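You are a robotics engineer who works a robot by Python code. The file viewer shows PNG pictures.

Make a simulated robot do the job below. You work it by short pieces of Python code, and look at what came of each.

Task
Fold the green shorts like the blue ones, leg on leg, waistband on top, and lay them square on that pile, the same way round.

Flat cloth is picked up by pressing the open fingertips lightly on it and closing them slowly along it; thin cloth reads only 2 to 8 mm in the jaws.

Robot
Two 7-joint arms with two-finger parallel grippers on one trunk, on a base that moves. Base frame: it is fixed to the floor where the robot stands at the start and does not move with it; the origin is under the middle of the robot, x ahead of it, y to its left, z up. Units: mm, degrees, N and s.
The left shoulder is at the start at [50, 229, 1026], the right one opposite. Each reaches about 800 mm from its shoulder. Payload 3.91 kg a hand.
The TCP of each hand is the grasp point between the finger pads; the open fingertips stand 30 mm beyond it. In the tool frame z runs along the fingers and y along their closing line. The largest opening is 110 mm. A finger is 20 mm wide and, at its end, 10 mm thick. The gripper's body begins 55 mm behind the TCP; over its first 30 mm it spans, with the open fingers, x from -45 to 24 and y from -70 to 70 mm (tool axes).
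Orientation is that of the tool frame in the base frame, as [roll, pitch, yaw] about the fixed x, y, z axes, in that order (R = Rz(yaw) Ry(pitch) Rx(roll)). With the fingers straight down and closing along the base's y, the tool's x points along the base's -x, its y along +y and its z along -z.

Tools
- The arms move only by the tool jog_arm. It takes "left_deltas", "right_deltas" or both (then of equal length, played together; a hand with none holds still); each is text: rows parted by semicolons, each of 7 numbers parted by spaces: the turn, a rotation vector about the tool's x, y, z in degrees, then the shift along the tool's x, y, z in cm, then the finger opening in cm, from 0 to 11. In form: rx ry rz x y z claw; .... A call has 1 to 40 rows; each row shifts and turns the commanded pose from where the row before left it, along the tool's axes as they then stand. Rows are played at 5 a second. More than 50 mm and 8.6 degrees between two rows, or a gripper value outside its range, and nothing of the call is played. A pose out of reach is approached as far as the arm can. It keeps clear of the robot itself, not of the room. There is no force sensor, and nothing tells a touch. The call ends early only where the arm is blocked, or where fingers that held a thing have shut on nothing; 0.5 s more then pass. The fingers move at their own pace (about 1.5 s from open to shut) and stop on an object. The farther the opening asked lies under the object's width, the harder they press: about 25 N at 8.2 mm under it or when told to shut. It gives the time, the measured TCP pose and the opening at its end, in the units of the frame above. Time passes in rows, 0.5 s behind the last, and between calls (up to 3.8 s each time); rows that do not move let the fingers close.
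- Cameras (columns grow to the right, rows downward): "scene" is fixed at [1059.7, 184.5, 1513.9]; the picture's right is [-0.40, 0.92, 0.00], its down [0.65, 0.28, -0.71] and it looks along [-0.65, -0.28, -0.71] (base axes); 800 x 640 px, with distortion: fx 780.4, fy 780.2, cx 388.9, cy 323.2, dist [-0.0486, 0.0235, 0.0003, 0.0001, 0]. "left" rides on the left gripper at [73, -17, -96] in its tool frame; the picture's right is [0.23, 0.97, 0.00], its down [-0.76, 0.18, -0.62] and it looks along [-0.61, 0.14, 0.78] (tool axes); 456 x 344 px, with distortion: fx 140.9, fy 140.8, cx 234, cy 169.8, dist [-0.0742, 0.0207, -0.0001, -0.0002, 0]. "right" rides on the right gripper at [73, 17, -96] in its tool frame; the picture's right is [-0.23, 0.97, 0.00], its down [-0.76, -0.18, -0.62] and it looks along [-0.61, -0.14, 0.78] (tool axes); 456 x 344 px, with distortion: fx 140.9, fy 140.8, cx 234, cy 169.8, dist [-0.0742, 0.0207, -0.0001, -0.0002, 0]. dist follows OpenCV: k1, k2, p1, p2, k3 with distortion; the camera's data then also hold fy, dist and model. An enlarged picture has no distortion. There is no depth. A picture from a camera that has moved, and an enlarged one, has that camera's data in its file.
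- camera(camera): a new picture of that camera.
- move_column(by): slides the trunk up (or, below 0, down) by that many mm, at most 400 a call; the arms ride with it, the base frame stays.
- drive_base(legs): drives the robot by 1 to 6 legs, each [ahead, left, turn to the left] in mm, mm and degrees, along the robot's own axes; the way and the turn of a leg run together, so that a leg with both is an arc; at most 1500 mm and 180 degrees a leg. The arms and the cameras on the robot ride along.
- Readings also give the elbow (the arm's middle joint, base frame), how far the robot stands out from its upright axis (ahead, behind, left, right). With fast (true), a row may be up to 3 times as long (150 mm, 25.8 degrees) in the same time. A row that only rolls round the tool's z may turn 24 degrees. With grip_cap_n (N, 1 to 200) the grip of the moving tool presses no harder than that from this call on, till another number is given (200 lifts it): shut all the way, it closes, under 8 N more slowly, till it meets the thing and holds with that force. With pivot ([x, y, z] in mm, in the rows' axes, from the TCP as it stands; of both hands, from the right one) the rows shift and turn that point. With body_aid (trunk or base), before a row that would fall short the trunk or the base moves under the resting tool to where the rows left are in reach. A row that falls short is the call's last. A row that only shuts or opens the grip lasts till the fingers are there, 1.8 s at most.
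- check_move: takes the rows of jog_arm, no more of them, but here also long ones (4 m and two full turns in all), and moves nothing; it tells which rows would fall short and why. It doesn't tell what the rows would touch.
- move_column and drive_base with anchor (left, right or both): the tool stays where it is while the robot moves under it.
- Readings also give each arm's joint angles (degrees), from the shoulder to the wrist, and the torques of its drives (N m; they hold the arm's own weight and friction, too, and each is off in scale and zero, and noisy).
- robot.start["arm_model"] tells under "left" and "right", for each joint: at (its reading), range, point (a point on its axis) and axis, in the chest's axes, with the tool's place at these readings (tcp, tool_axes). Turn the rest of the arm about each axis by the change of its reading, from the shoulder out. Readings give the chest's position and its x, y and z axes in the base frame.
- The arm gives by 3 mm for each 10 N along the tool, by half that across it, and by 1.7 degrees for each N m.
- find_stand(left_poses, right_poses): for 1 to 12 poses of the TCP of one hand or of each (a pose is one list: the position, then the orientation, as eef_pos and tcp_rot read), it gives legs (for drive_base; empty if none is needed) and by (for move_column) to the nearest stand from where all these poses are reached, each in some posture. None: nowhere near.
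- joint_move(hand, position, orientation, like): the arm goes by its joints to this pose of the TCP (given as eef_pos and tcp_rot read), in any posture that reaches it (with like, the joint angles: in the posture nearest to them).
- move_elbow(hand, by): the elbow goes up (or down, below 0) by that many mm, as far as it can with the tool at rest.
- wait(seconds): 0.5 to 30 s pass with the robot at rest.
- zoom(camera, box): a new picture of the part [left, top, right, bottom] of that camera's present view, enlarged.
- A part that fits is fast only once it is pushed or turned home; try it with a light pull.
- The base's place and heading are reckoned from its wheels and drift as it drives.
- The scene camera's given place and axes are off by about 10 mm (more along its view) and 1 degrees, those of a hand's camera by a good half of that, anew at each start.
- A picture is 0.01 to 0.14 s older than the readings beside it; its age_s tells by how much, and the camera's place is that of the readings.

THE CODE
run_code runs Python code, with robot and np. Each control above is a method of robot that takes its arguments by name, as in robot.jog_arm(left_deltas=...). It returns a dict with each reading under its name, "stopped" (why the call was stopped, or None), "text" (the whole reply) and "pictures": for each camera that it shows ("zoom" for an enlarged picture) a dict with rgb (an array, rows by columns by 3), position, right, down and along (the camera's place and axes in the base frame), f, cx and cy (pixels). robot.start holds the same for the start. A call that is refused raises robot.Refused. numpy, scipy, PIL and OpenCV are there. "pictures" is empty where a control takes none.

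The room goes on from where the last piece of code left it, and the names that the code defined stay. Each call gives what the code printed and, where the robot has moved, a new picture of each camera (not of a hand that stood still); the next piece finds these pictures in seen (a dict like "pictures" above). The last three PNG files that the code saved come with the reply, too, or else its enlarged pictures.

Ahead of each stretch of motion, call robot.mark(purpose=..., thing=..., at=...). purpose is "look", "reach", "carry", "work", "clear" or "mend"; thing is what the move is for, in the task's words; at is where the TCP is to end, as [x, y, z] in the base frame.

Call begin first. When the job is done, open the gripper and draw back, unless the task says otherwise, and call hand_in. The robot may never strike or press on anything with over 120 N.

Request:
begin()

```text
The code runs in /workdir/runs/start0.
time_s: 0.0
left_eef_pos: [514.9, 178.7, 1092.1]
left_tcp_rot: [179.8, -0.1, 179.9]
left_opening: 109.8
left_joint angles: [136.5, 21.9, -124.4, 66.1, -46.7, 97.2, -146.6]
left_joint torques: [13.39, -1.42, 3.95, -4.52, 0.03, 0.07, 0.01]
left_elbow: [260.0, 329.0, 1231.9]
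right_eef_pos: [304.3, -177.3, 1075.9]
right_tcp_rot: [-179.9, -0.3, -179.9]
right_opening: 109.8
right_joint angles: [147.7, 47.1, -107.2, 116.8, -44.1, 97.5, -113.4]
right_joint torques: [4.81, -2.73, 3.14, -3.89, 0.07, 0.12, -0.03]
right_elbow: [175.0, -442.8, 1212.9]
trunk travel left (down, up): [-246.0, 257.0]
robot x, y, heading: [-1.1, -1.6, -0.1]
stands out: [560.0, 300.0, 410.0, 510.0]
chest position: [-0.0, -0.2, 1026.5]
chest axes: [[1.0, 0.0, 0.0], [0.0, 1.0, 0.0], [0.0, 0.0, 1.0]]
at 0 s; pictures: scene, right, left
```

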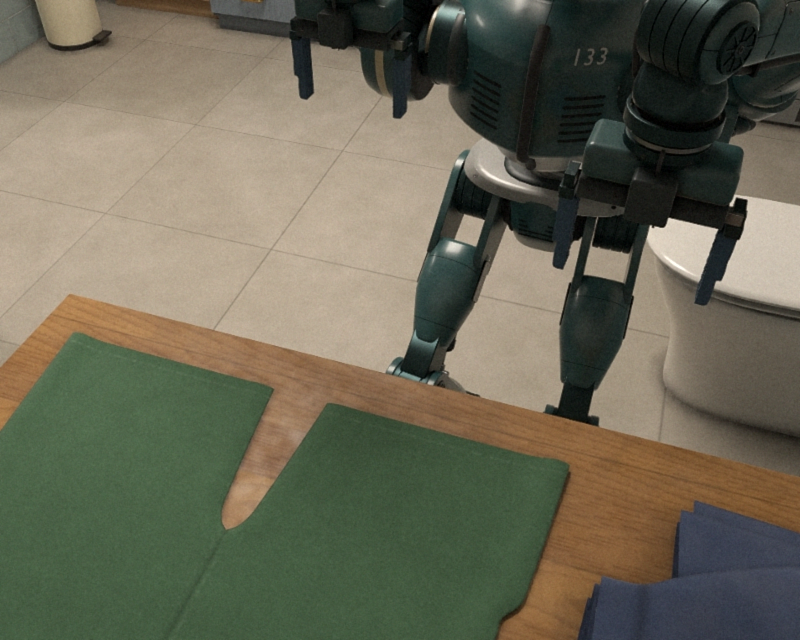

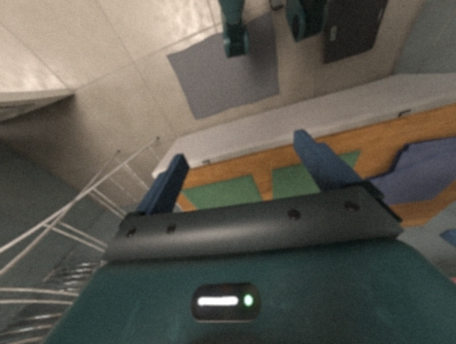

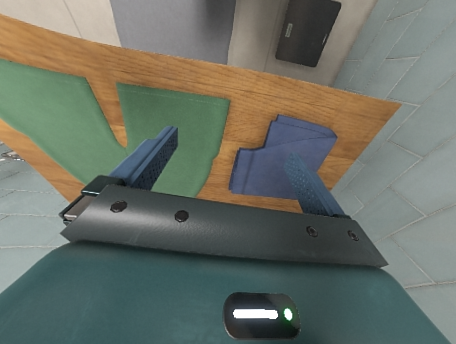

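```python
import json
s=robot.start
print(s.keys())
for k,v in s['pictures'].items():
    print(k,{a:(b if a!='rgb' else b.shape) for a,b in v.items()})
print(s['arm_model'])
print(s['text'])
z=robot.zoom(camera='left',box=[200,80,380,220])
print({a:(b if a!='rgb' else b.shape) for a,b in z['pictures']['zoom'].items()})
z2=robot.zoom(camera='scene',box=[540,440,800,640])
```

```text
dict_keys(['stopped', 'text', 'time_s', 'left_eef_pos', 'left_tcp_rot', 'left_opening', 'left_joint angles', 'left_joint torques', 'left_elbow', 'right_eef_pos', 'right_tcp_rot', 'right_opening', 'right_joint angles', 'right_joint torques', 'right_elbow', 'trunk travel left (down, up)', 'robot x, y, heading', 'stands out', 'chest position', 'chest axes', 'pictures', 'arm_model'])
scene {'position': array([1059.7,  184.5, 1513.9]), 'right': array([-0.4006,  0.9162,  0.    ]), 'down': array([ 0.6462,  0.2825, -0.709 ]), 'along': array([-0.6496, -0.284 , -0.7052]), 'f': 780.4, 'cx': 388.9, 'cy': 323.2, 'fy': 780.2, 'dist': array([-0.0486,  0.0235,  0.0003,  0.0001,  0.    ]), 'model': 'radial', 'age_s': 0.034, 'rgb': (640, 800, 3)}
right {'position': array([ 232.6, -160.6, 1172.6]), 'right': array([ 0.2246,  0.9745, -0.0028]), 'down': array([ 0.766 , -0.1748,  0.6187]), 'along': array([ 0.6023, -0.1411, -0.7856]), 'f': 140.9, 'cx': 234.0, 'cy': 169.8, 'fy': 140.8, 'dist': array([-0.0742,  0.0207, -0.0001, -0.0002,  0.    ]), 'model': 'radial', 'age_s': 0.029, 'rgb': (344, 456, 3)}
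left {'position': array([ 442.7,  162.4, 1187.6]), 'right': array([-0.2264,  0.9741,  0.0035]), 'down': array([0.7626, 0.175 , 0.6227]), 'along': array([ 0.6058,  0.1437, -0.7825]), 'f': 140.9, 'cx': 234.0, 'cy': 169.8, 'fy': 140.8, 'dist': array([-0.0742,  0.0207, -0.0001, -0.0002,  0.    ]), 'model': 'radial', 'age_s': 0.034, 'rgb': (344, 456, 3)}
{'left': {'at': [136.52, 21.93, -124.43, 66.05, -46.68, 97.15, -146.61], 'range': [[-66.0, 170.0], [-23.0, 147.0], [-147.0, 147.0], [2.0, 144.0], [-164.0, 164.0], [-115.0, 115.0], [-172.0, 172.0]], 'point': [[50.0, 164.6, 0.0], [50.0, 229.0, 0.0], [109.4, 263.7, 62.6], [260.3, 329.5, 205.3], [346.4, 289.9, 230.7], [515.3, 178.2, 255.5], [515.2, 178.4, 200.5]], 'axis': [[0.0, -1.0, 0.0], [-0.7256, 0.0, 0.6881], [-0.6383, -0.3735, -0.6731], [0.4531, 0.5245, -0.7208], [-0.8278, 0.5476, -0.1219], [0.5516, 0.8341, 0.0018], [0.0012, -0.003, 1.0]], 'slides': [False, False, False, False, False, False, False], 'tcp': [515.1, 178.8, 65.5], 'tool_axes': [[-1.0, 0.0014, 0.0012], [0.0014, 1.0, 0.003], [-0.0012, 0.003, -1.0]]}, 'right': {'at': [147.66, 47.08, -107.19, 116.8, -44.11, 97.51, -113.39], 'range': [[-66.0, 170.0], [-23.0, 147.0], [-147.0, 147.0], [2.0, 144.0], [-164.0, 164.0], [-115.0, 115.0], [-172.0, 172.0]], 'point': [[50.0, -164.6, 0.0], [50.0, -229.0, 0.0], [83.9, -297.1, 53.5], [175.4, -443.0, 187.0], [225.2, -362.8, 213.4], [305.3, -176.9, 239.3], [305.0, -177.0, 184.3]], 'axis': [[0.0, -1.0, 0.0], [0.8449, 0.0, -0.535], [0.3643, -0.7323, 0.5754], [-0.6914, 0.2012, 0.6939], [0.3926, 0.9109, 0.1271], [-0.9186, 0.3952, 0.0048], [-0.0059, -0.0015, -1.0]], 'slides': [False, False, False, False, False, False, False], 'tcp': [304.2, -177.2, 49.3], 'tool_axes': [[-1.0, -0.0019, 0.0059], [-0.0019, 1.0, -0.0015], [-0.0059, -0.0015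, -1.0]]}}
time_s: 0.0
left_eef_pos: [514.9, 178.7, 1092.1]
left_tcp_rot: [179.8, -0.1, 179.9]
left_opening: 109.8
left_joint angles: [136.5, 21.9, -124.4, 66.1, -46.7, 97.2, -146.6]
left_joint torques: [13.39, -1.42, 3.95, -4.52, 0.03, 0.07, 0.01]
left_elbow: [260.0, 329.0, 1231.9]
right_eef_pos: [304.3, -177.3, 1075.9]
right_tcp_rot: [-179.9, -0.3, -179.9]
right_opening: 109.8
right_joint angles: [147.7, 47.1, -107.2, 116.8, -44.1, 97.5, -113.4]
right_joint torques: [4.81, -2.73, 3.14, -3.89, 0.07, 0.12, -0.03]
right_elbow: [175.0, -442.8, 1212.9]
trunk travel left (down, up): [-246.0, 257.0]
robot x, y, heading: [-1.1, -1.6, -0.1]
stands out: [560.0, 300.0, 410.0, 510.0]
chest position: [-0.0, -0.2, 1026.5]
chest axes: [[1.0, 0.0, 0.0], [0.0, 1.0, 0.0], [0.0, 0.0, 1.0]]
{'position': array([ 442.7,  162.4, 1187.6]), 'right': array([-0.2264,  0.9741,  0.0035]), 'down': array([0.7626, 0.175 , 0.6227]), 'along': array([ 0.6058,  0.1437, -0.7825]), 'f': 325.9, 'cx': 87.5, 'cy': 222.7, 'age_s': 0.034, 'rgb': (347, 456, 3)}
at 0 s; pictures: 002_zoom.png, 003_zoom.png
```

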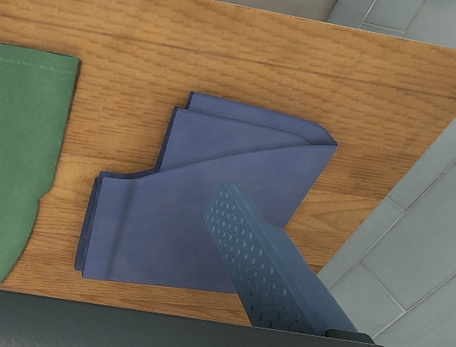

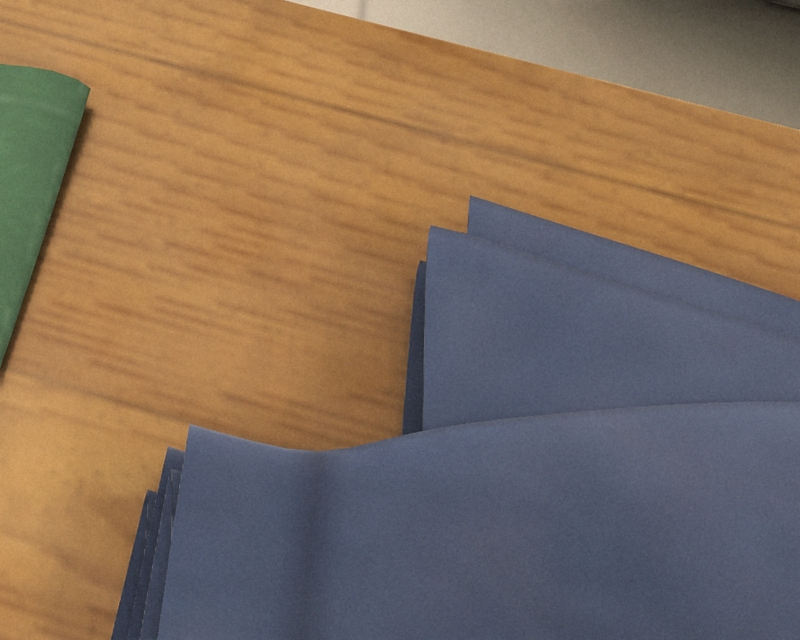

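```python
import cv2
from PIL import Image
def K(c): return np.array([[c['f'],0,c['cx']],[0,c.get('fy',c['f']),c['cy']],[0,0,1.]])
def Rm(c): return np.array([c['right'],c['down'],c['along']],float)
def ray(c,u,v):
    d=c.get('dist',None)
    d=np.zeros(5) if d is None else np.array(d,float)
    p=cv2.undistortPointsIter(np.array([[[u,v]]],float),K(c),d,None,None,(3,100,1e-9))[0,0]
    r=Rm(c).T@np.array([p[0],p[1],1]); return np.array(c['position'],float), r/np.linalg.norm(r)
def onz(c,u,v,z):
    o,r=ray(c,u,v); return o+r*(z-o[2])/r[2]
def proj(c,P):
    P=np.atleast_2d(P).astype(float); q=(P-c['position'])@Rm(c).T
    x=q[:,0]/q[:,2]; y=q[:,1]/q[:,2]
    d=c.get('dist',None)
    if d is not None:
        k1,k2,p1,p2,k3=d; r2=x*x+y*y; f=1+k1*r2+k2*r2**2+k3*r2**3
        x,y=x*f+2*p1*x*y+p2*(r2+2*x*x), y*f+p1*(r2+2*y*y)+2*p2*x*y
    uv=np.stack([c['f']*x+c['cx'],c.get('fy',c['f'])*y+c['cy']],1)
    uv[q[:,2]<=1]=-1e4
    return uv
def tri(obs):
    A=np.zeros((3,3));b=np.zeros(3);L=[]
    for c,u,v in obs:
        o,r=ray(c,u,v);M=np.eye(3)-np.outer(r,r);A+=M;b+=M@o;L.append((o,M))
    P=np.linalg.solve(A,b); return P,[float(np.linalg.norm(M@(P-o))) for o,M in L]
def top(c,z,xr=(250,1000),yr=(-550,750),sc=1.0,grid=True):
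    # up = +x, left = +y
    xs=np.arange(xr[1],xr[0],-1/sc); ys=np.arange(yr[1],yr[0],-1/sc)
    X,Y=np.meshgrid(xs,ys,indexing='ij')
    uv=proj(c,np.stack([X.ravel(),Y.ravel(),np.full(X.size,z)],1)).astype(np.float32)
    im=cv2.remap(c['rgb'],uv[:,0].reshape(X.shape),uv[:,1].reshape(X.shape),cv2.INTER_CUBIC)
    im=np.ascontiguousarray(im)
    if grid:
        ov=im.copy()
        for x in range(int(np.ceil(xr[0]/50))*50,xr[1],50):
            r=int(round((xr[1]-x)*sc)); cv2.line(ov,(0,r),(im.shape[1],r),(255,255,255),1)
        for y in range(int(np.ceil(yr[0]/50))*50,yr[1],50):
            r=int(round((yr[1]-y)*sc)); cv2.line(ov,(r,0),(r,im.shape[0]),(255,255,255),1)
        im=cv2.addWeighted(ov,.25,im,.75,0)
        for x in range(int(np.ceil(xr[0]/100))*100,xr[1],100):
            cv2.putText(im,str(x),(2,int((xr[1]-x)*sc)),0,.4,(255,255,0),1)
        for y in range(int(np.ceil(yr[0]/100))*100,yr[1],100):
            cv2.putText(im,str(y),(int((yr[1]-y)*sc),12),0,.4,(255,255,0),1)
    return im
def save(im,n): Image.fromarray(im).save(n)
S0=s['pictures']['scene'];L0=s['pictures']['left'];R0=s['pictures']['right']
ZL=z['pictures']['zoom'];ZS=z2['pictures']['zoom']
print(tri([(ZL,80,58),(ZS,90,88)]))
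print(tri([(ZL,191,91),(ZS,470,196)]))
print(tri([(ZL,175,107),(ZS,430,226)]))
print(tri([(ZL,101,171),(ZS,190,426)]))
print(tri([(L0,117,83),(S0,328,404)]))
print(tri([(L0,85,77),(S0,273,389)]))
a=robot.zoom(camera='left',box=[0,30,240,210])['pictures']['zoom']
b=robot.zoom(camera='right',box=[150,110,456,240])['pictures']['zoom']
ZL2=a;ZR=b
```

```text
(array([523.08521143, 170.99383771, 797.4254791 ]), [3.0882842596939915, 3.0882842596939977])
(array([524.94608272, 300.62185459, 811.71172622]), [0.860715337331309, 0.8607153373313334])
(array([544.81404946, 289.25417241, 814.61365659]), [0.7549861721930284, 0.7549861721930489])
(array([646.96510923, 229.8137129 , 809.02056918]), [0.2619237621367625, 0.26192376213674656])
(array([ 545.45573865, -118.71107244,  786.24340812]), [1.6211421867451077, 1.6211421867451559])
(array([ 549.26114653, -193.39192673,  784.58391378]), [0.013769751916331485, 0.013769751916228642])
at 0 s; pictures: 004_zoom.png, 005_zoom.png
```

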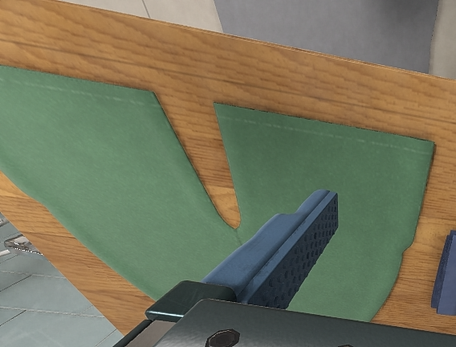

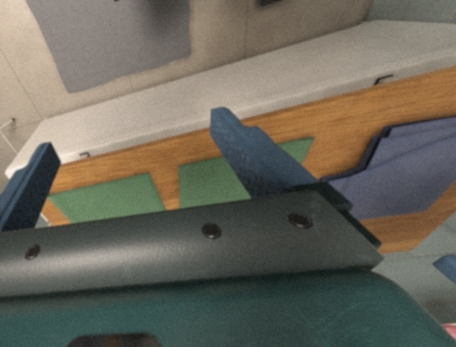

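```python
save(top(S0,788,xr=(400,1150),yr=(-650,750),sc=.8),'a.png')
save(top(L0,788,xr=(400,1150),yr=(-650,750),sc=.8),'b.png')
save(top(R0,788,xr=(400,1150),yr=(-650,750),sc=.8),'c.png')
```

```text
at 0 s; pictures: a.png, b.png, c.png
```

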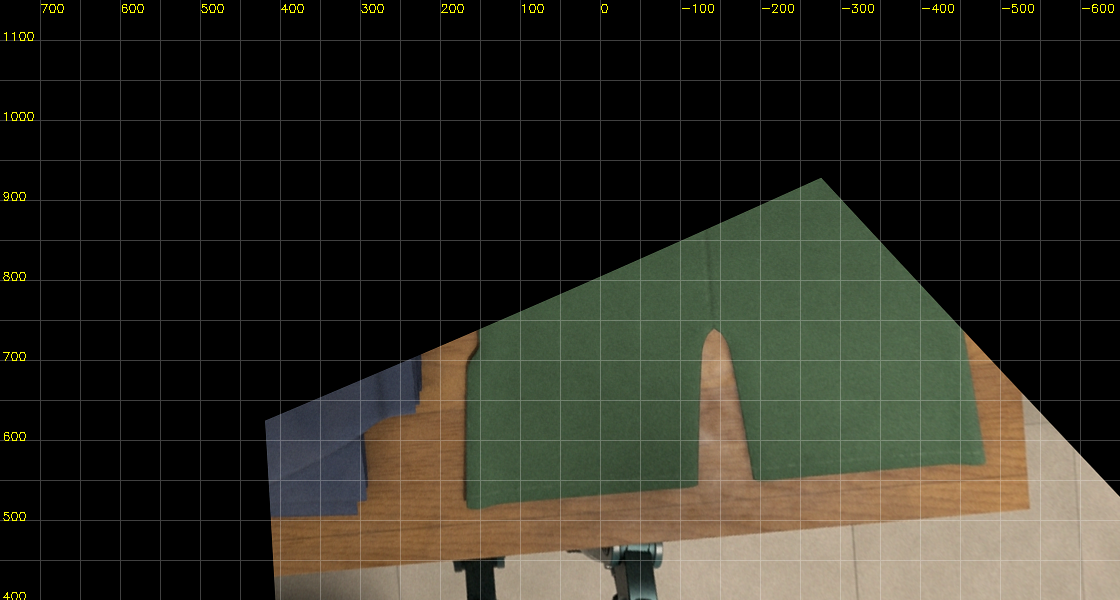

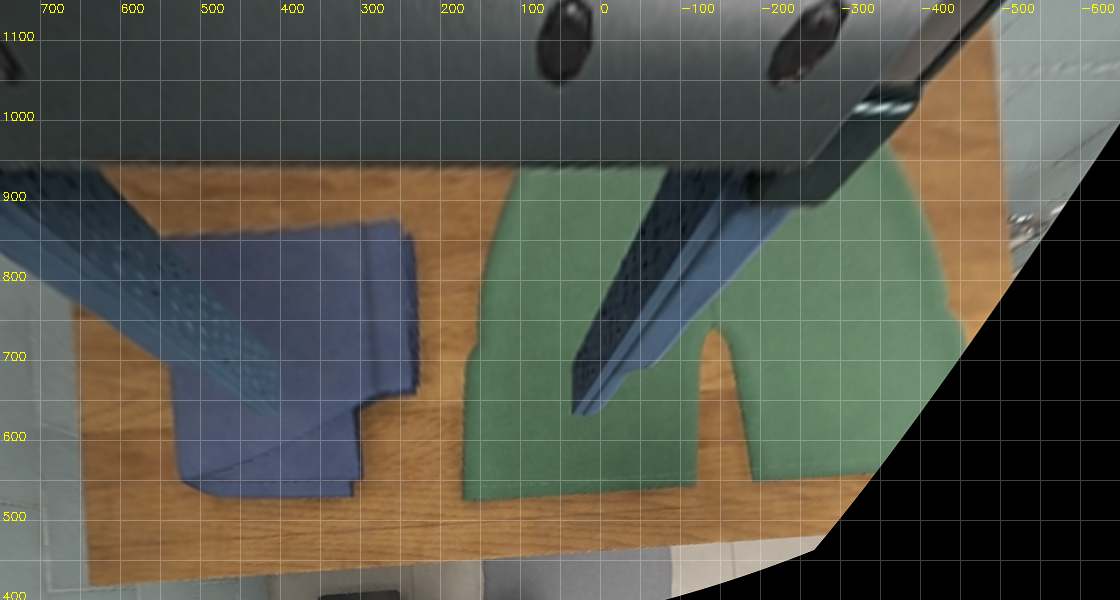

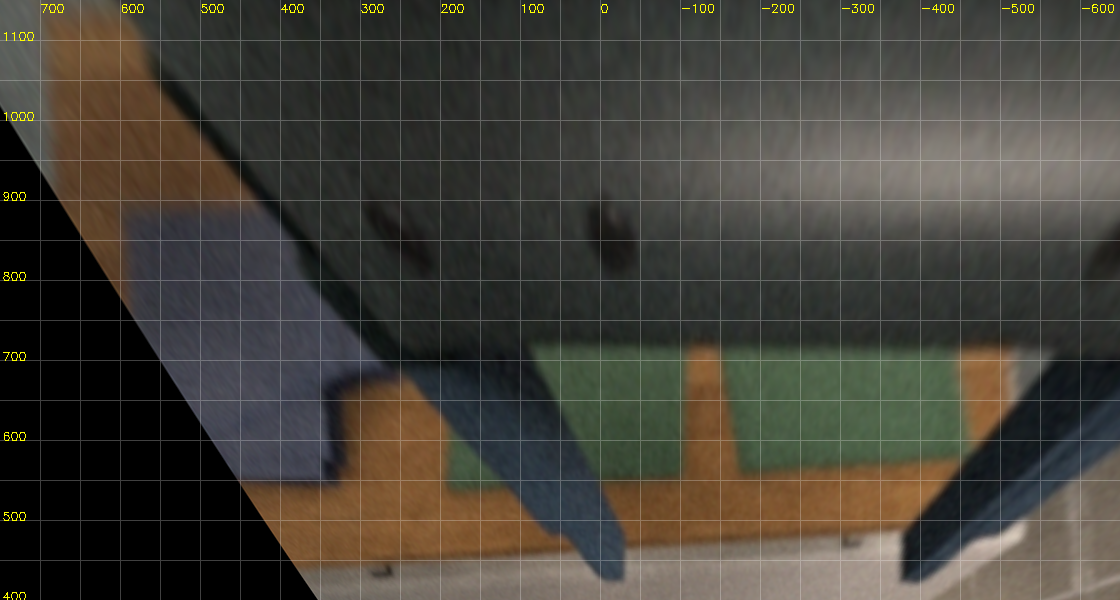

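```python
a=robot.zoom(camera='scene',box=[440,430,640,640])['pictures']['zoom']
b=robot.zoom(camera='scene',box=[0,280,340,560])['pictures']['zoom']
c=robot.zoom(camera='right',box=[140,0,420,170])['pictures']['zoom']
ZS2,ZS3,ZR2=a,b,c
```

```text
at 0 s; pictures: 006_zoom.png, 007_zoom.png, 008_zoom.png
```

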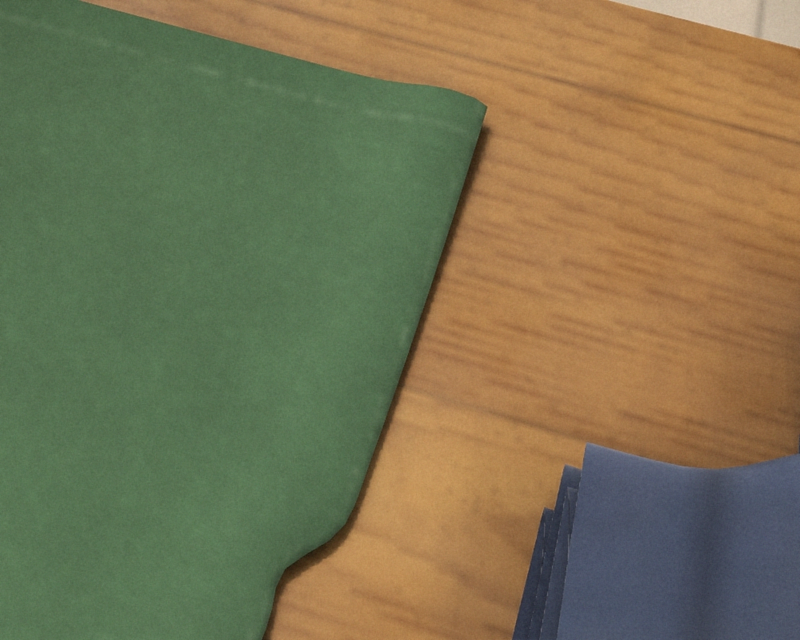

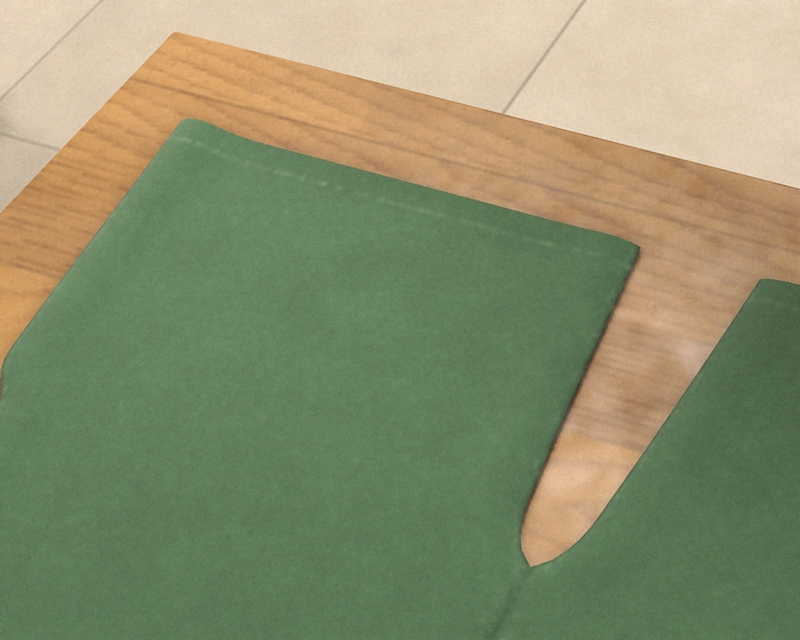

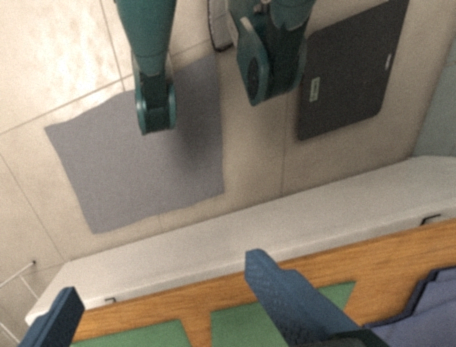

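```python
a=robot.zoom(camera='right',box=[0,60,228,330])['pictures']['zoom']
b=robot.zoom(camera='left',box=[228,0,456,260])['pictures']['zoom']
c=robot.zoom(camera='left',box=[0,60,130,260])['pictures']['zoom']
```

```text
at 0 s; pictures: 009_zoom.png, 010_zoom.png, 011_zoom.png
```

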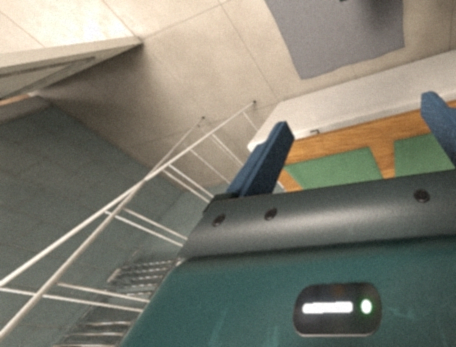

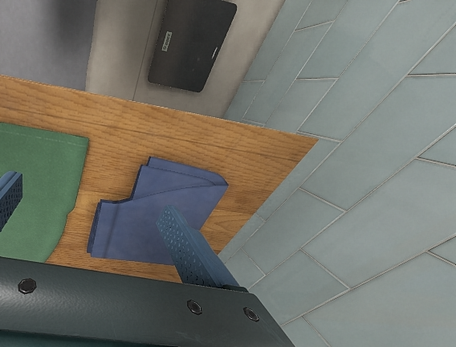

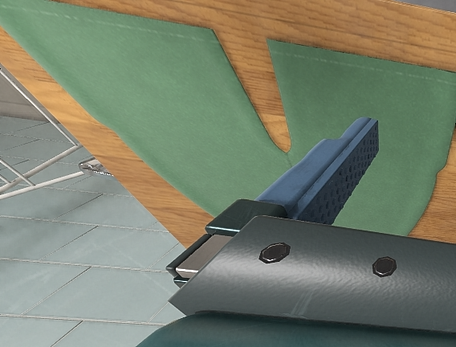

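```python
save(top(R0,0,xr=(-500,800),yr=(-1100,900),sc=.5),'a.png')
save(top(L0,0,xr=(-500,800),yr=(-1100,900),sc=.5),'b.png')
save(top(S0,0,xr=(-700,600),yr=(-1100,900),sc=.5),'c.png')
for p in ([1060,-340,815,180,0,180],[1060,-340,815,180,30,180],[1060,-340,815,180,45,180]):
    r=robot.find_stand(right_poses=[p]); print(r['text'])
    r=robot.find_stand(left_poses=[p]); print(r['text'])
```

```text
legs: [[300.0, -450.0, 0.0], [0.0, 0.0, 90.0]]
by: 0.0
legs: [[300.0, -450.0, 0.0], [0.0, 0.0, -60.0]]
by: -100.0
legs: [[300.0, -450.0, 0.0], [0.0, 0.0, 60.0]]
by: -100.0
legs: [[300.0, -450.0, 0.0], [0.0, 0.0, -60.0]]
by: -100.0
legs: [[225.0, -225.0, 0.0], [0.0, 0.0, 60.0]]
by: 0.0
legs: [[300.0, -525.0, 0.0], [0.0, 0.0, -30.0]]
by: 0.0
at 0 s; pictures: scene, a.png, b.png, c.png
```

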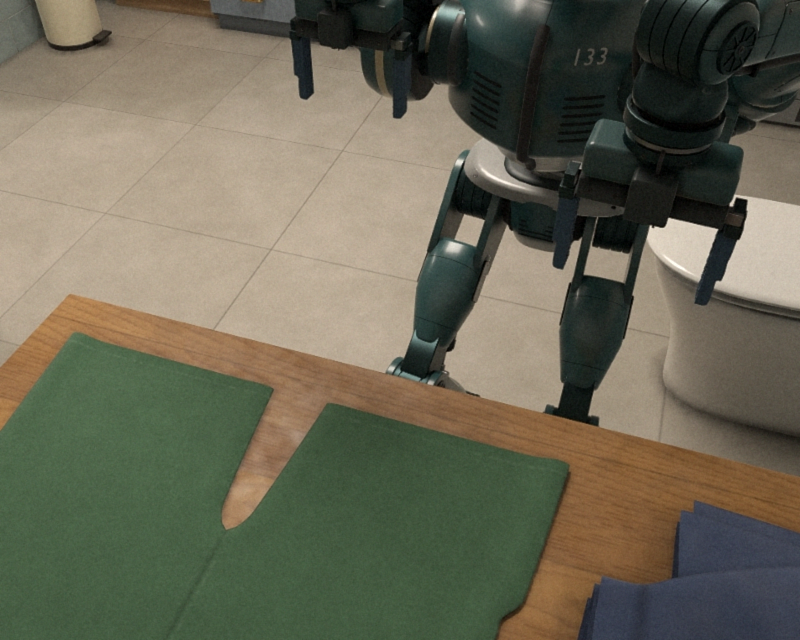

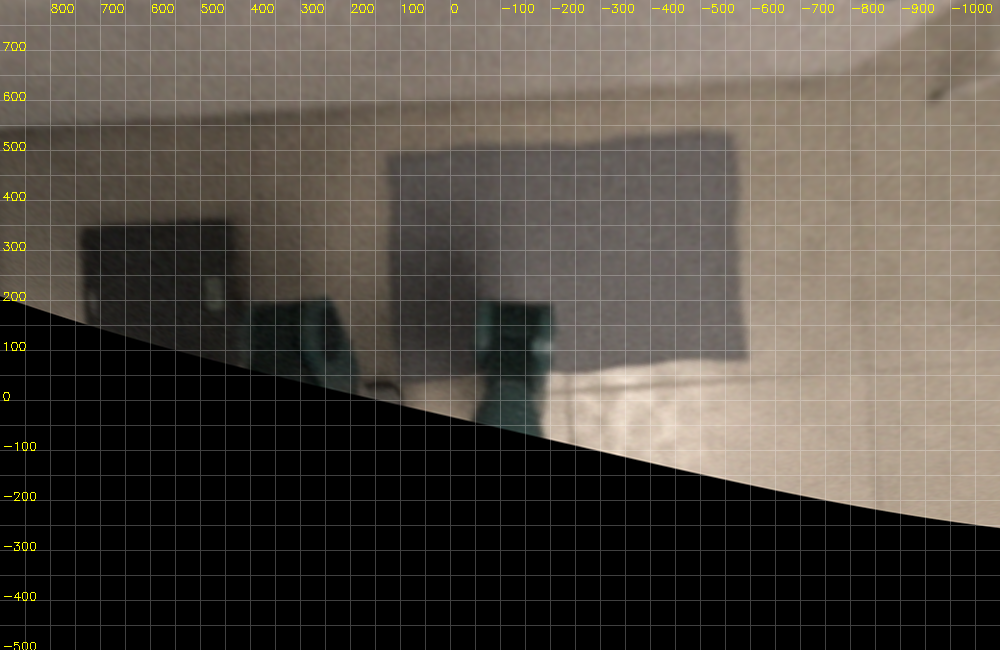

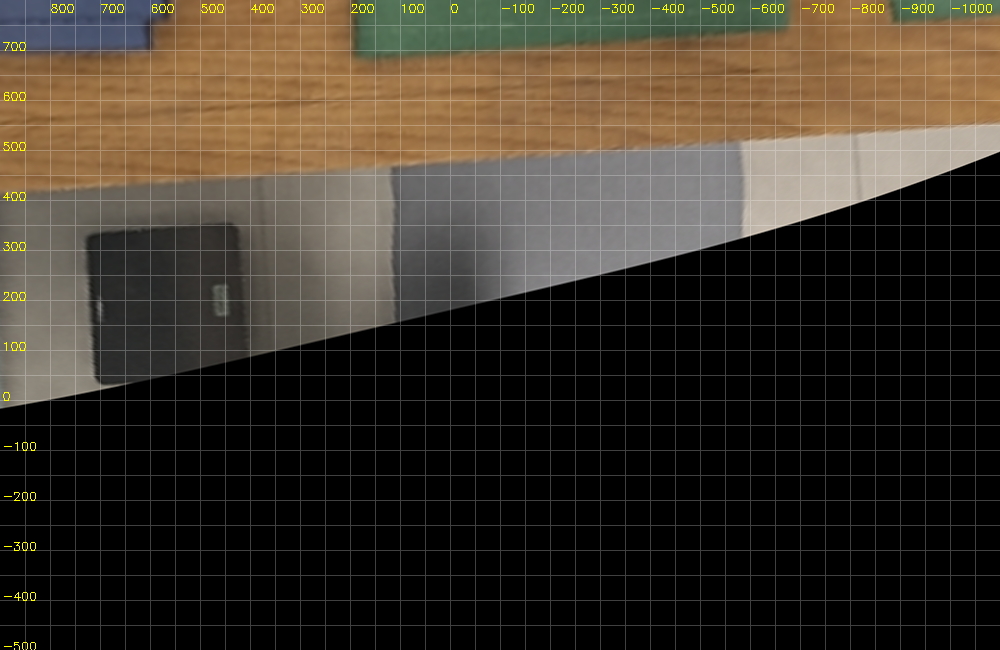

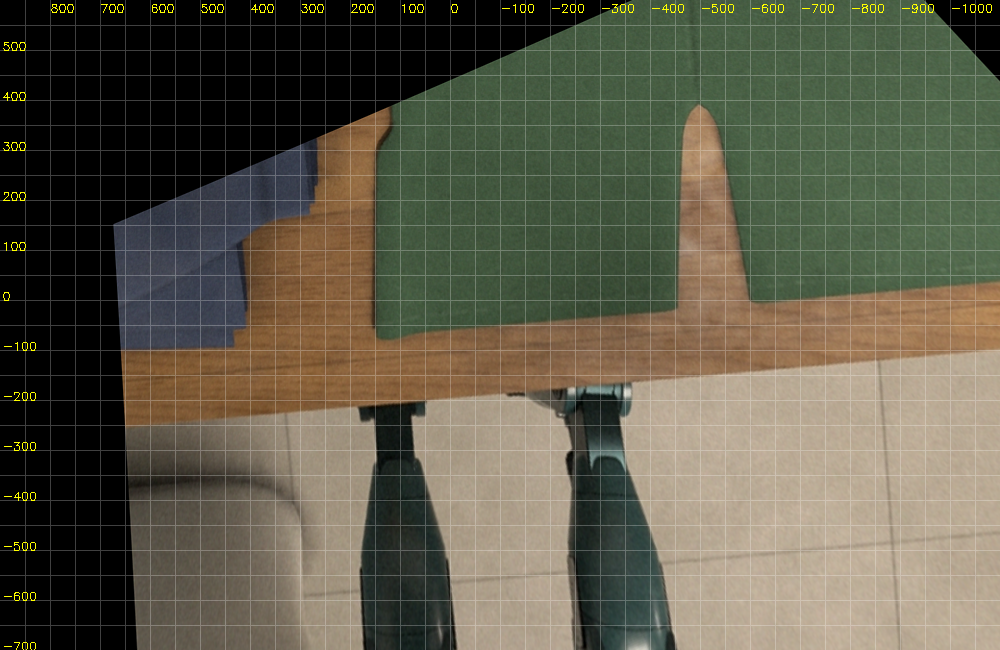

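```python
a=robot.zoom(camera='scene',box=[360,120,680,440])['pictures']['zoom']
b=robot.zoom(camera='right',box=[200,0,340,80])['pictures']['zoom']
c=robot.zoom(camera='right',box=[120,100,260,220])['pictures']['zoom']
```

```text
at 0 s; pictures: 019_zoom.png, 020_zoom.png, 021_zoom.png
```

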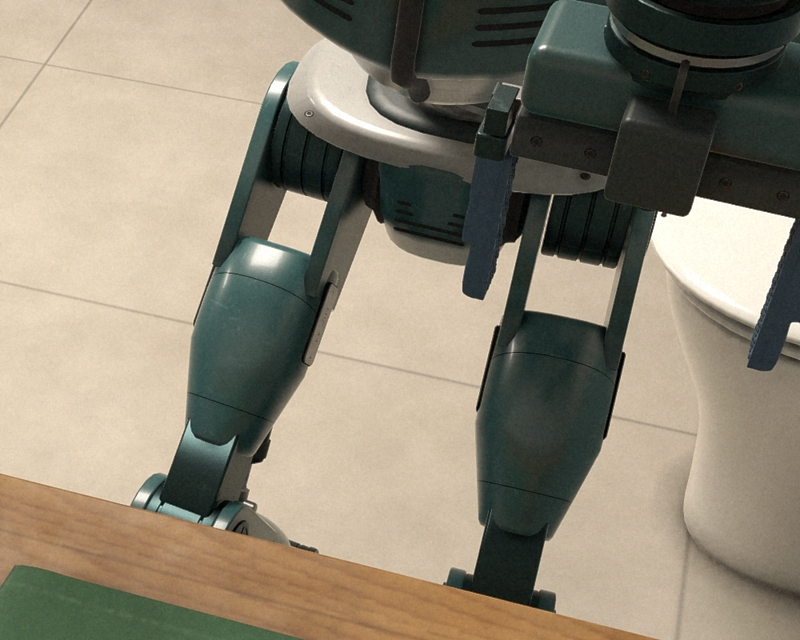

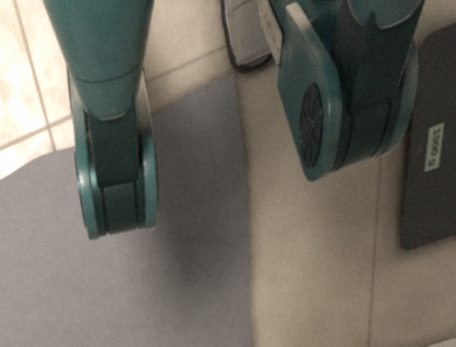

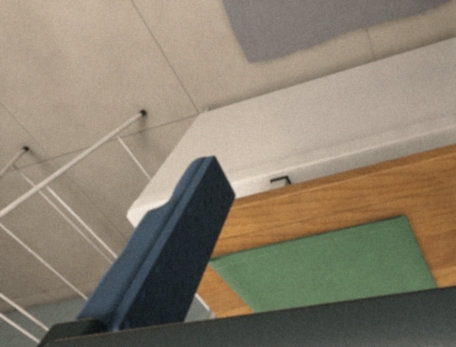

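```python
print('R knee',tri([(a,197,497),(b,118,180)]))
print('L knee',tri([(a,500,590),(b,365,95)]))
print('R thigh',tri([(a,212,442),(b,108,120)]))
# chest front points on y=0 plane
def ony(c,u,v,y):
    o,r=ray(c,u,v); return o+r*(y-o[1])/r[1]
for uv in [(540,35),(527,100),(522,160),(515,185)]: print(uv,ony(S0,*uv,0))
# table edge
for uv in [(70,294),(400,378),(799,478)]: print(onz(S0,*uv,785))
print(onz(L0,401,103,785), onz(L0,335,190,785))
AM=s['arm_model']
from scipy.spatial.transform import Rotation as Ro
def fk(hand,q,full=False):
    m=AM[hand]; R=np.eye(3); t=np.zeros(3); pts=[]
    for i in range(7):
        p=np.array(m['point'][i]); ax=np.array(m['axis'][i]); ax=ax/np.linalg.norm(ax)
        pts.append(R@p+t)
        Ri=Ro.from_rotvec(ax*np.radians(q[i]-m['at'][i])).as_matrix()
        t=R@(p-Ri@p)+t; R=R@Ri
    P=R@np.array(m['tcp'])+t; T=R@np.array(m['tool_axes']).T
    return (P,T,pts) if full else (P,T)
for q4 in (2,10,20,40,66):
    q=list(AM['left']['at']); q[3]=q4
    P,T,pts=fk('left',q,True); print(q4,np.linalg.norm(pts[5]-pts[1]),np.linalg.norm(P-pts[5]))
```

```text
R knee (array([ 167.17809318, -141.47521832,  454.02482954]), [4.1563574620133545, 4.156357462013354])
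L knee (array([162.8861918 , 139.96218315, 456.94314654]), [4.428525525684767, 4.428525525684782])
R thigh (array([ 121.4828376 , -144.21955319,  482.55257693]), [5.6942244195283145, 5.6942244195282665])
(540, 35) [ 210.45606492    0.         1127.0628697 ]
(527, 100) [ 232.58663118    0.         1056.68180677]
(522, 160) [215.03010685   0.         963.51413333]
(515, 185) [235.89257871   0.         938.49537475]
[ 512.80078252 -537.49559782  785.        ]
[470.88780501 -57.93658772 785.        ]
[429.36299617 408.55533291 785.        ]
[417.1864464  637.76185206 785.        ] [765.49274357 686.37423419 785.        ]
2 610.6280638581895 190.001052628663
10 611.1841808688963 190.00105262866313
20 607.6941979315455 190.00105262866313
40 586.9049900274194 190.0010526286631
66 533.3891903915363 190.00105262866307
at 0 s; pictures: none, as the robot has not moved
```

```python
for nm,uv in [('hip',(310,150)),('hip outer',(275,110)),('thigh top',(265,255)),('thigh mid',(240,350)),('thigh low',(212,442)),('knee',(197,497)),('knee disc outer',(148,495))]:
    print(nm,ony(a,*uv,-142).round(),ony(a,*uv,-195).round())
print('plate corner',ony(a,310,115,-120).round())
# knee front from right cam
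for z_ in (400,430,460): print(z_,onz(b,122,235,z_).round(),onz(b,78,190,z_).round(),onz(b,158,190,z_).round(),onz(b,360,165,z_).round())
print('toe',onz(b,250,68,0).round(),onz(b,250,68,30).round())
# tub
for uv in [(200,113),(130,213),(330,160),(400,140),(456,40)]:
    print(uv,[onz(c,*uv,z_).round() for z_ in (0,500,580,700,750)])
print('board corner',onz(c,205,237,785).round())
for nm,uv in [('leg',(280,178)),('leg',(290,185))]: print([onz(c,*uv,z_).round() for z_ in (580,700,750)])
d=robot.zoom(camera='right',box=[340,60,456,150])['pictures']['zoom']
e=robot.zoom(camera='left',box=[300,40,456,200])['pictures']['zoom']
```

```text
hip [ -85. -142.  675.] [-271. -195.  539.]
hip outer [  30. -142.  790.] [-137. -195.  672.]
thigh top [  28. -142.  635.] [-139. -195.  492.]
thigh mid [  81. -142.  565.] [ -77. -195.  410.]
thigh low [ 144. -142.  505.] [  -4. -195.  341.]
knee [ 178. -142.  464.] [  34. -195.  294.]
knee disc outer [ 292. -142.  583.] [ 167. -195.  432.]
plate corner [   2. -120.  774.]
400 [ 216. -142.  400.] [ 158. -190.  400.] [182. -87. 400.] [217. 170. 400.]
430 [ 216. -143.  430.] [ 161. -188.  430.] [184. -89. 430.] [217. 157. 430.]
460 [ 217. -144.  460.] [ 164. -187.  460.] [186. -92. 460.] [218. 144. 460.]
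toe [ 35. 136.   0.] [ 40. 128.  30.]
(200, 113) [array([ 656., -788.,    0.]), array([ 475., -520.,  500.]), array([ 447., -477.,  580.]), array([ 403., -413.,  700.]), array([ 385., -387.,  750.])]
(130, 213) [array([  986., -1259.,     0.]), array([ 665., -790.,  500.]), array([ 613., -716.,  580.]), array([ 536., -603.,  700.]), array([ 504., -556.,  750.])]
(330, 160) [array([ 925., -420.,    0.]), array([ 630., -310.,  500.]), array([ 583., -292.,  580.]), array([ 512., -265.,  700.]), array([ 482., -254.,  750.])]
(400, 140) [array([ 901., -165.,    0.]), array([ 616., -163.,  500.]), array([ 570., -163.,  580.]), array([ 502., -162.,  700.]), array([ 474., -162.,  750.])]
(456, 40) [array([613.,  45.,   0.]), array([451., -43., 500.]), array([425., -57., 580.]), array([386., -78., 700.]), array([370., -87., 750.])]
board corner [ 543. -448.  785.]
[array([ 600., -393.,  580.]), array([ 525., -346.,  700.]), array([ 494., -326.,  750.])]
[array([ 619., -380.,  580.]), array([ 541., -336.,  700.]), array([ 508., -317.,  750.])]
at 0 s; pictures: 022_zoom.png, 023_zoom.png
```

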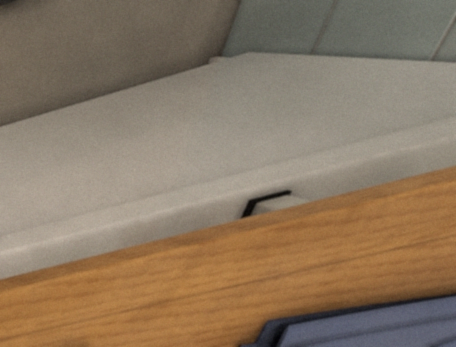

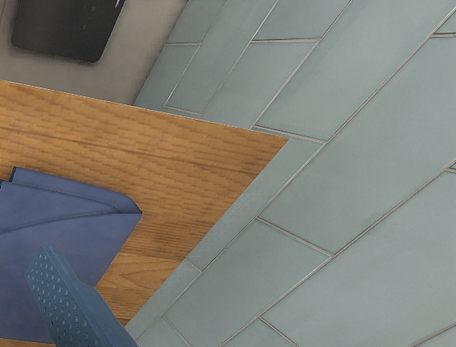

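```python
f=robot.zoom(camera='right',box=[0,110,190,300])['pictures']['zoom']
g=robot.zoom(camera='left',box=[0,100,70,240])['pictures']['zoom']
im=cv2.resize(R0['rgb'],None,fx=2.5,fy=2.5,interpolation=cv2.INTER_CUBIC); save(im,'a.png')
save(cv2.resize(f['rgb'],None,fx=2.5,fy=2.5,interpolation=cv2.INTER_CUBIC),'b.png')
save(cv2.resize(g['rgb'],None,fx=2.5,fy=2.5,interpolation=cv2.INTER_CUBIC),'c.png')
print(onz(c,143,113,0),onz(c,25,149,0))
```

```text
[ 614.27157126 -969.90491223    0.        ] [  643.75775536 -1448.66710515     0.        ]
at 0 s; pictures: a.png, b.png, c.png
```

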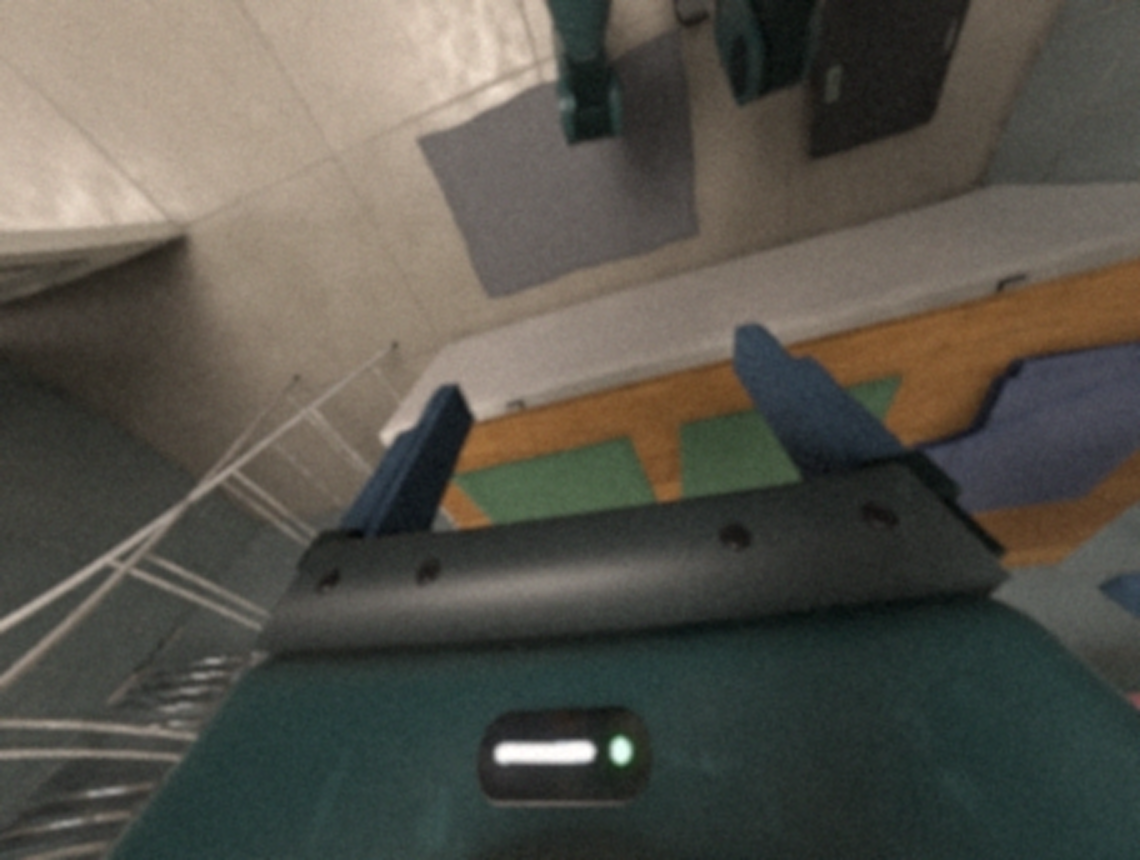

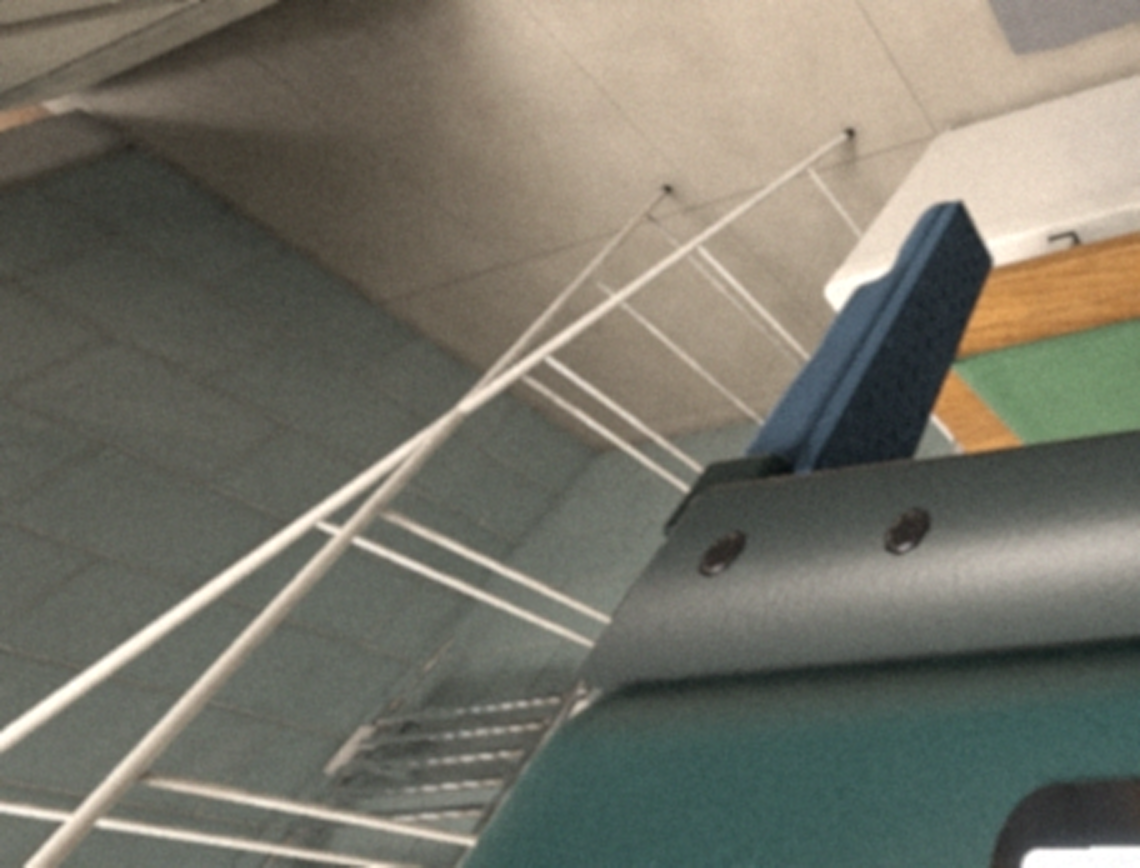

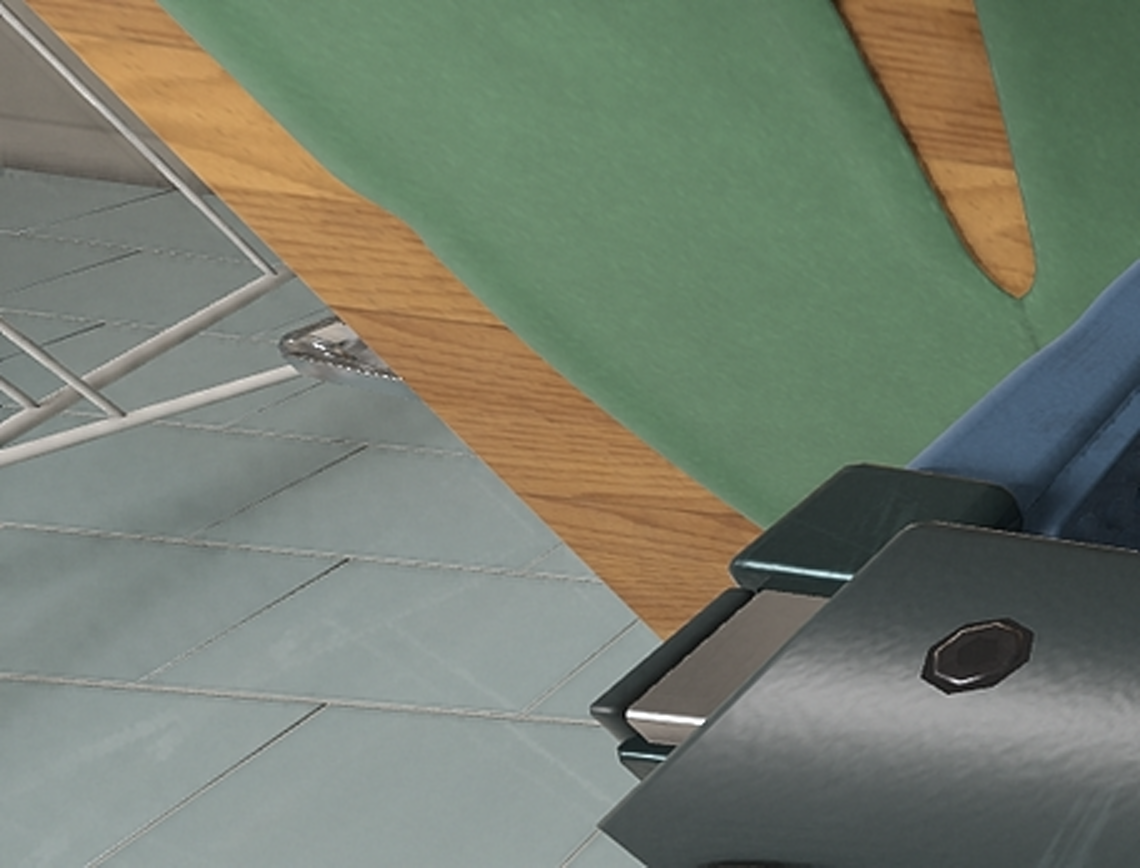

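```python
p1=onz(f,850/2.5,133/2.5,0);p2=onz(f,667/2.5,189/2.5,0)
n=np.cross(p2-p1,[0,0,1]);n/=np.linalg.norm(n)
def onplane(c,u,v,p,n):
    o,r=ray(c,u,v); return o+r*((p-o)@n)/(r@n)
print(p1,p2)
for uv in [(810,170),(545,357),(465,410),(318,522),(0,748),(600,285),(380,513),(145,778),(45,865)]:
    print(uv,onplane(f,uv[0]/2.5,uv[1]/2.5,p1,n).round())
print('door',onz(R0,186/2.5,235/2.5,0))

TH=np.radians(5.0)
def Rz(a): return Ro.from_euler('z',a,degrees=True).as_matrix()
def uv2xy(u,v,z=0): return Rz(5)@np.array([u,v,z],float)
def xy2uv(P): return Rz(-5)@np.array(P,float)
RD=np.diag([-1.,1,-1])
def ori(yaw,tilt=0,roll=0):
    # yaw: world direction (deg) the hand 'faces' (-tool x); tilt: fingers swing forward; roll: fingers swing to the left(+)
    return Rz(yaw)@Ro.from_euler('x',roll,degrees=True).as_matrix()@Ro.from_euler('y',-tilt,degrees=True).as_matrix()@RD
def rpy(R): return Ro.from_matrix(R).as_euler('xyz',degrees=True)
def fromrpy(e): return Ro.from_euler('xyz',e,degrees=True).as_matrix()
from scipy.optimize import least_squares
def ik(hand,P,R,base,q0=None,w=0.02):
    # base=(x,y,heading,chestz)
    Rb=Rz(base[2]); Pc=Rb.T@(np.array(P)-np.array([base[0],base[1],base[3]])); Rc=Rb.T@R
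    rg=np.array(AM[hand]['range']); q0=np.array(AM[hand]['at']) if q0 is None else np.array(q0)
    q0=np.clip(q0,rg[:,0]+3.1,rg[:,1]-3.1)
    def res(q):
        p,T=fk(hand,q); return np.r_[p-Pc,Ro.from_matrix(T.T@Rc).as_rotvec()*200,w*(q-q0)]
    r=least_squares(res,q0,bounds=(rg[:,0]+3,rg[:,1]-3))
    p,T,pts=fk(hand,r.x,True)
    o=np.array([base[0],base[1],base[3]])
    return r.x,np.linalg.norm(r.fun[:6]),Rb@pts[3]+o,Rb@pts[5]+o
def test(hand,u,v,z,yaw,tilt,roll,B,q0=None):
    R=ori(yaw+5,tilt,roll); P=uv2xy(u,v,z)-30*R[:,2]
    b=uv2xy(B[0],B[1]); q,e,el,wr=ik(hand,P,R,(b[0],b[1],B[2]+5,B[3]),q0)
    print(hand,(u,v,z,yaw,tilt,roll),'err %.1f'%e,q.round(),'el',xy2uv(el).round(),'wr',xy2uv(wr).round()); return q
print(ori(0,30,0)[:,2],ori(0,0,30)[:,2])
B1=(255,-660,42,1050)
q=test('right',1025,-405,785,15,30,0,B1); q2=test('left',560,-510,785,0,0,0,B1)
q=test('right',1025,-365,895,10,30,-5,B1,q); q2=test('left',560,-450,950,0,0,-10,B1,q2)
B2=(285,-90,22,1050)
q=test('right',1025,-45,895,0,30,-15,B2,q); q2=test('left',560,30,950,0,0,-20,B2,q2)
q=test('right',1025,-9,800,0,32,-20,B2,q); q2=test('left',560,100,800,0,0,-25,B2,q2)
```

```text
[ 613.8010336  -968.64864831    0.        ] [  643.47084488 -1445.07769169     0.        ]
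(810, 170) [ 614. -978.  155.]
(545, 357) [  625. -1156.   595.]
(465, 410) [  628. -1202.   676.]
(318, 522) [  630. -1234.   824.]
(0, 748) [  635. -1312.  1020.]
(600, 285) [  631. -1239.   410.]
(380, 513) [  624. -1130.   830.]
(145, 778) [  619. -1044.  1056.]
(45, 865) [  619. -1054.  1102.]
door [  117.99624118 -1418.72889135     0.        ]
[ 0.5        0.        -0.8660254] [ 0.         0.5       -0.8660254]
right (1025, -405, 785, 15, 30, 0) err 0.1 [  92.   15. -130.   28.  -74.   50. -136.] el [ 716. -643. 1047.] wr [ 919. -433.  976.]
left (560, -510, 785, 0, 0, 0) err 0.0 [ 115.  -10. -119.   99.  -66.   56. -127.] el [ 392. -321. 1168.] wr [ 560. -510. 1005.]
right (1025, -365, 895, 10, 30, -5) err 18.6 [  95.    3. -127.    8.  -75.   66. -142.] el [ 675. -588. 1065.] wr [ 897. -385. 1080.]
left (560, -450, 950, 0, 0, -10) err 0.0 [ 122.   11. -105.   96.  -51.   74. -146.] el [ 309. -251. 1209.] wr [ 560. -412. 1167.]
right (1025, -45, 895, 0, 30, -15) err 0.0 [ 109.    9. -134.   47.  -82.   69. -126.] el [ 705. -203. 1136.] wr [ 915.    4. 1079.]
left (560, 30, 950, 0, 0, -20) err 0.0 [ 128.   30. -108.  121.  -49.   60. -124.] el [ 400.  353. 1217.] wr [ 560.  105. 1157.]
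right (1025, -9, 800, 0, 32, -20) err 0.0 [  93.   -3. -137.   28.  -85.   66. -127.] el [ 693. -140. 1052.] wr [908.  55. 975.]
left (560, 100, 800, 0, 0, -25) err 0.0 [ 111.   41. -125.  124.  -68.   45. -136.] el [ 390.  405. 1127.] wr [560. 193. 999.]
at 0 s; pictures: none, as the robot has not moved
```

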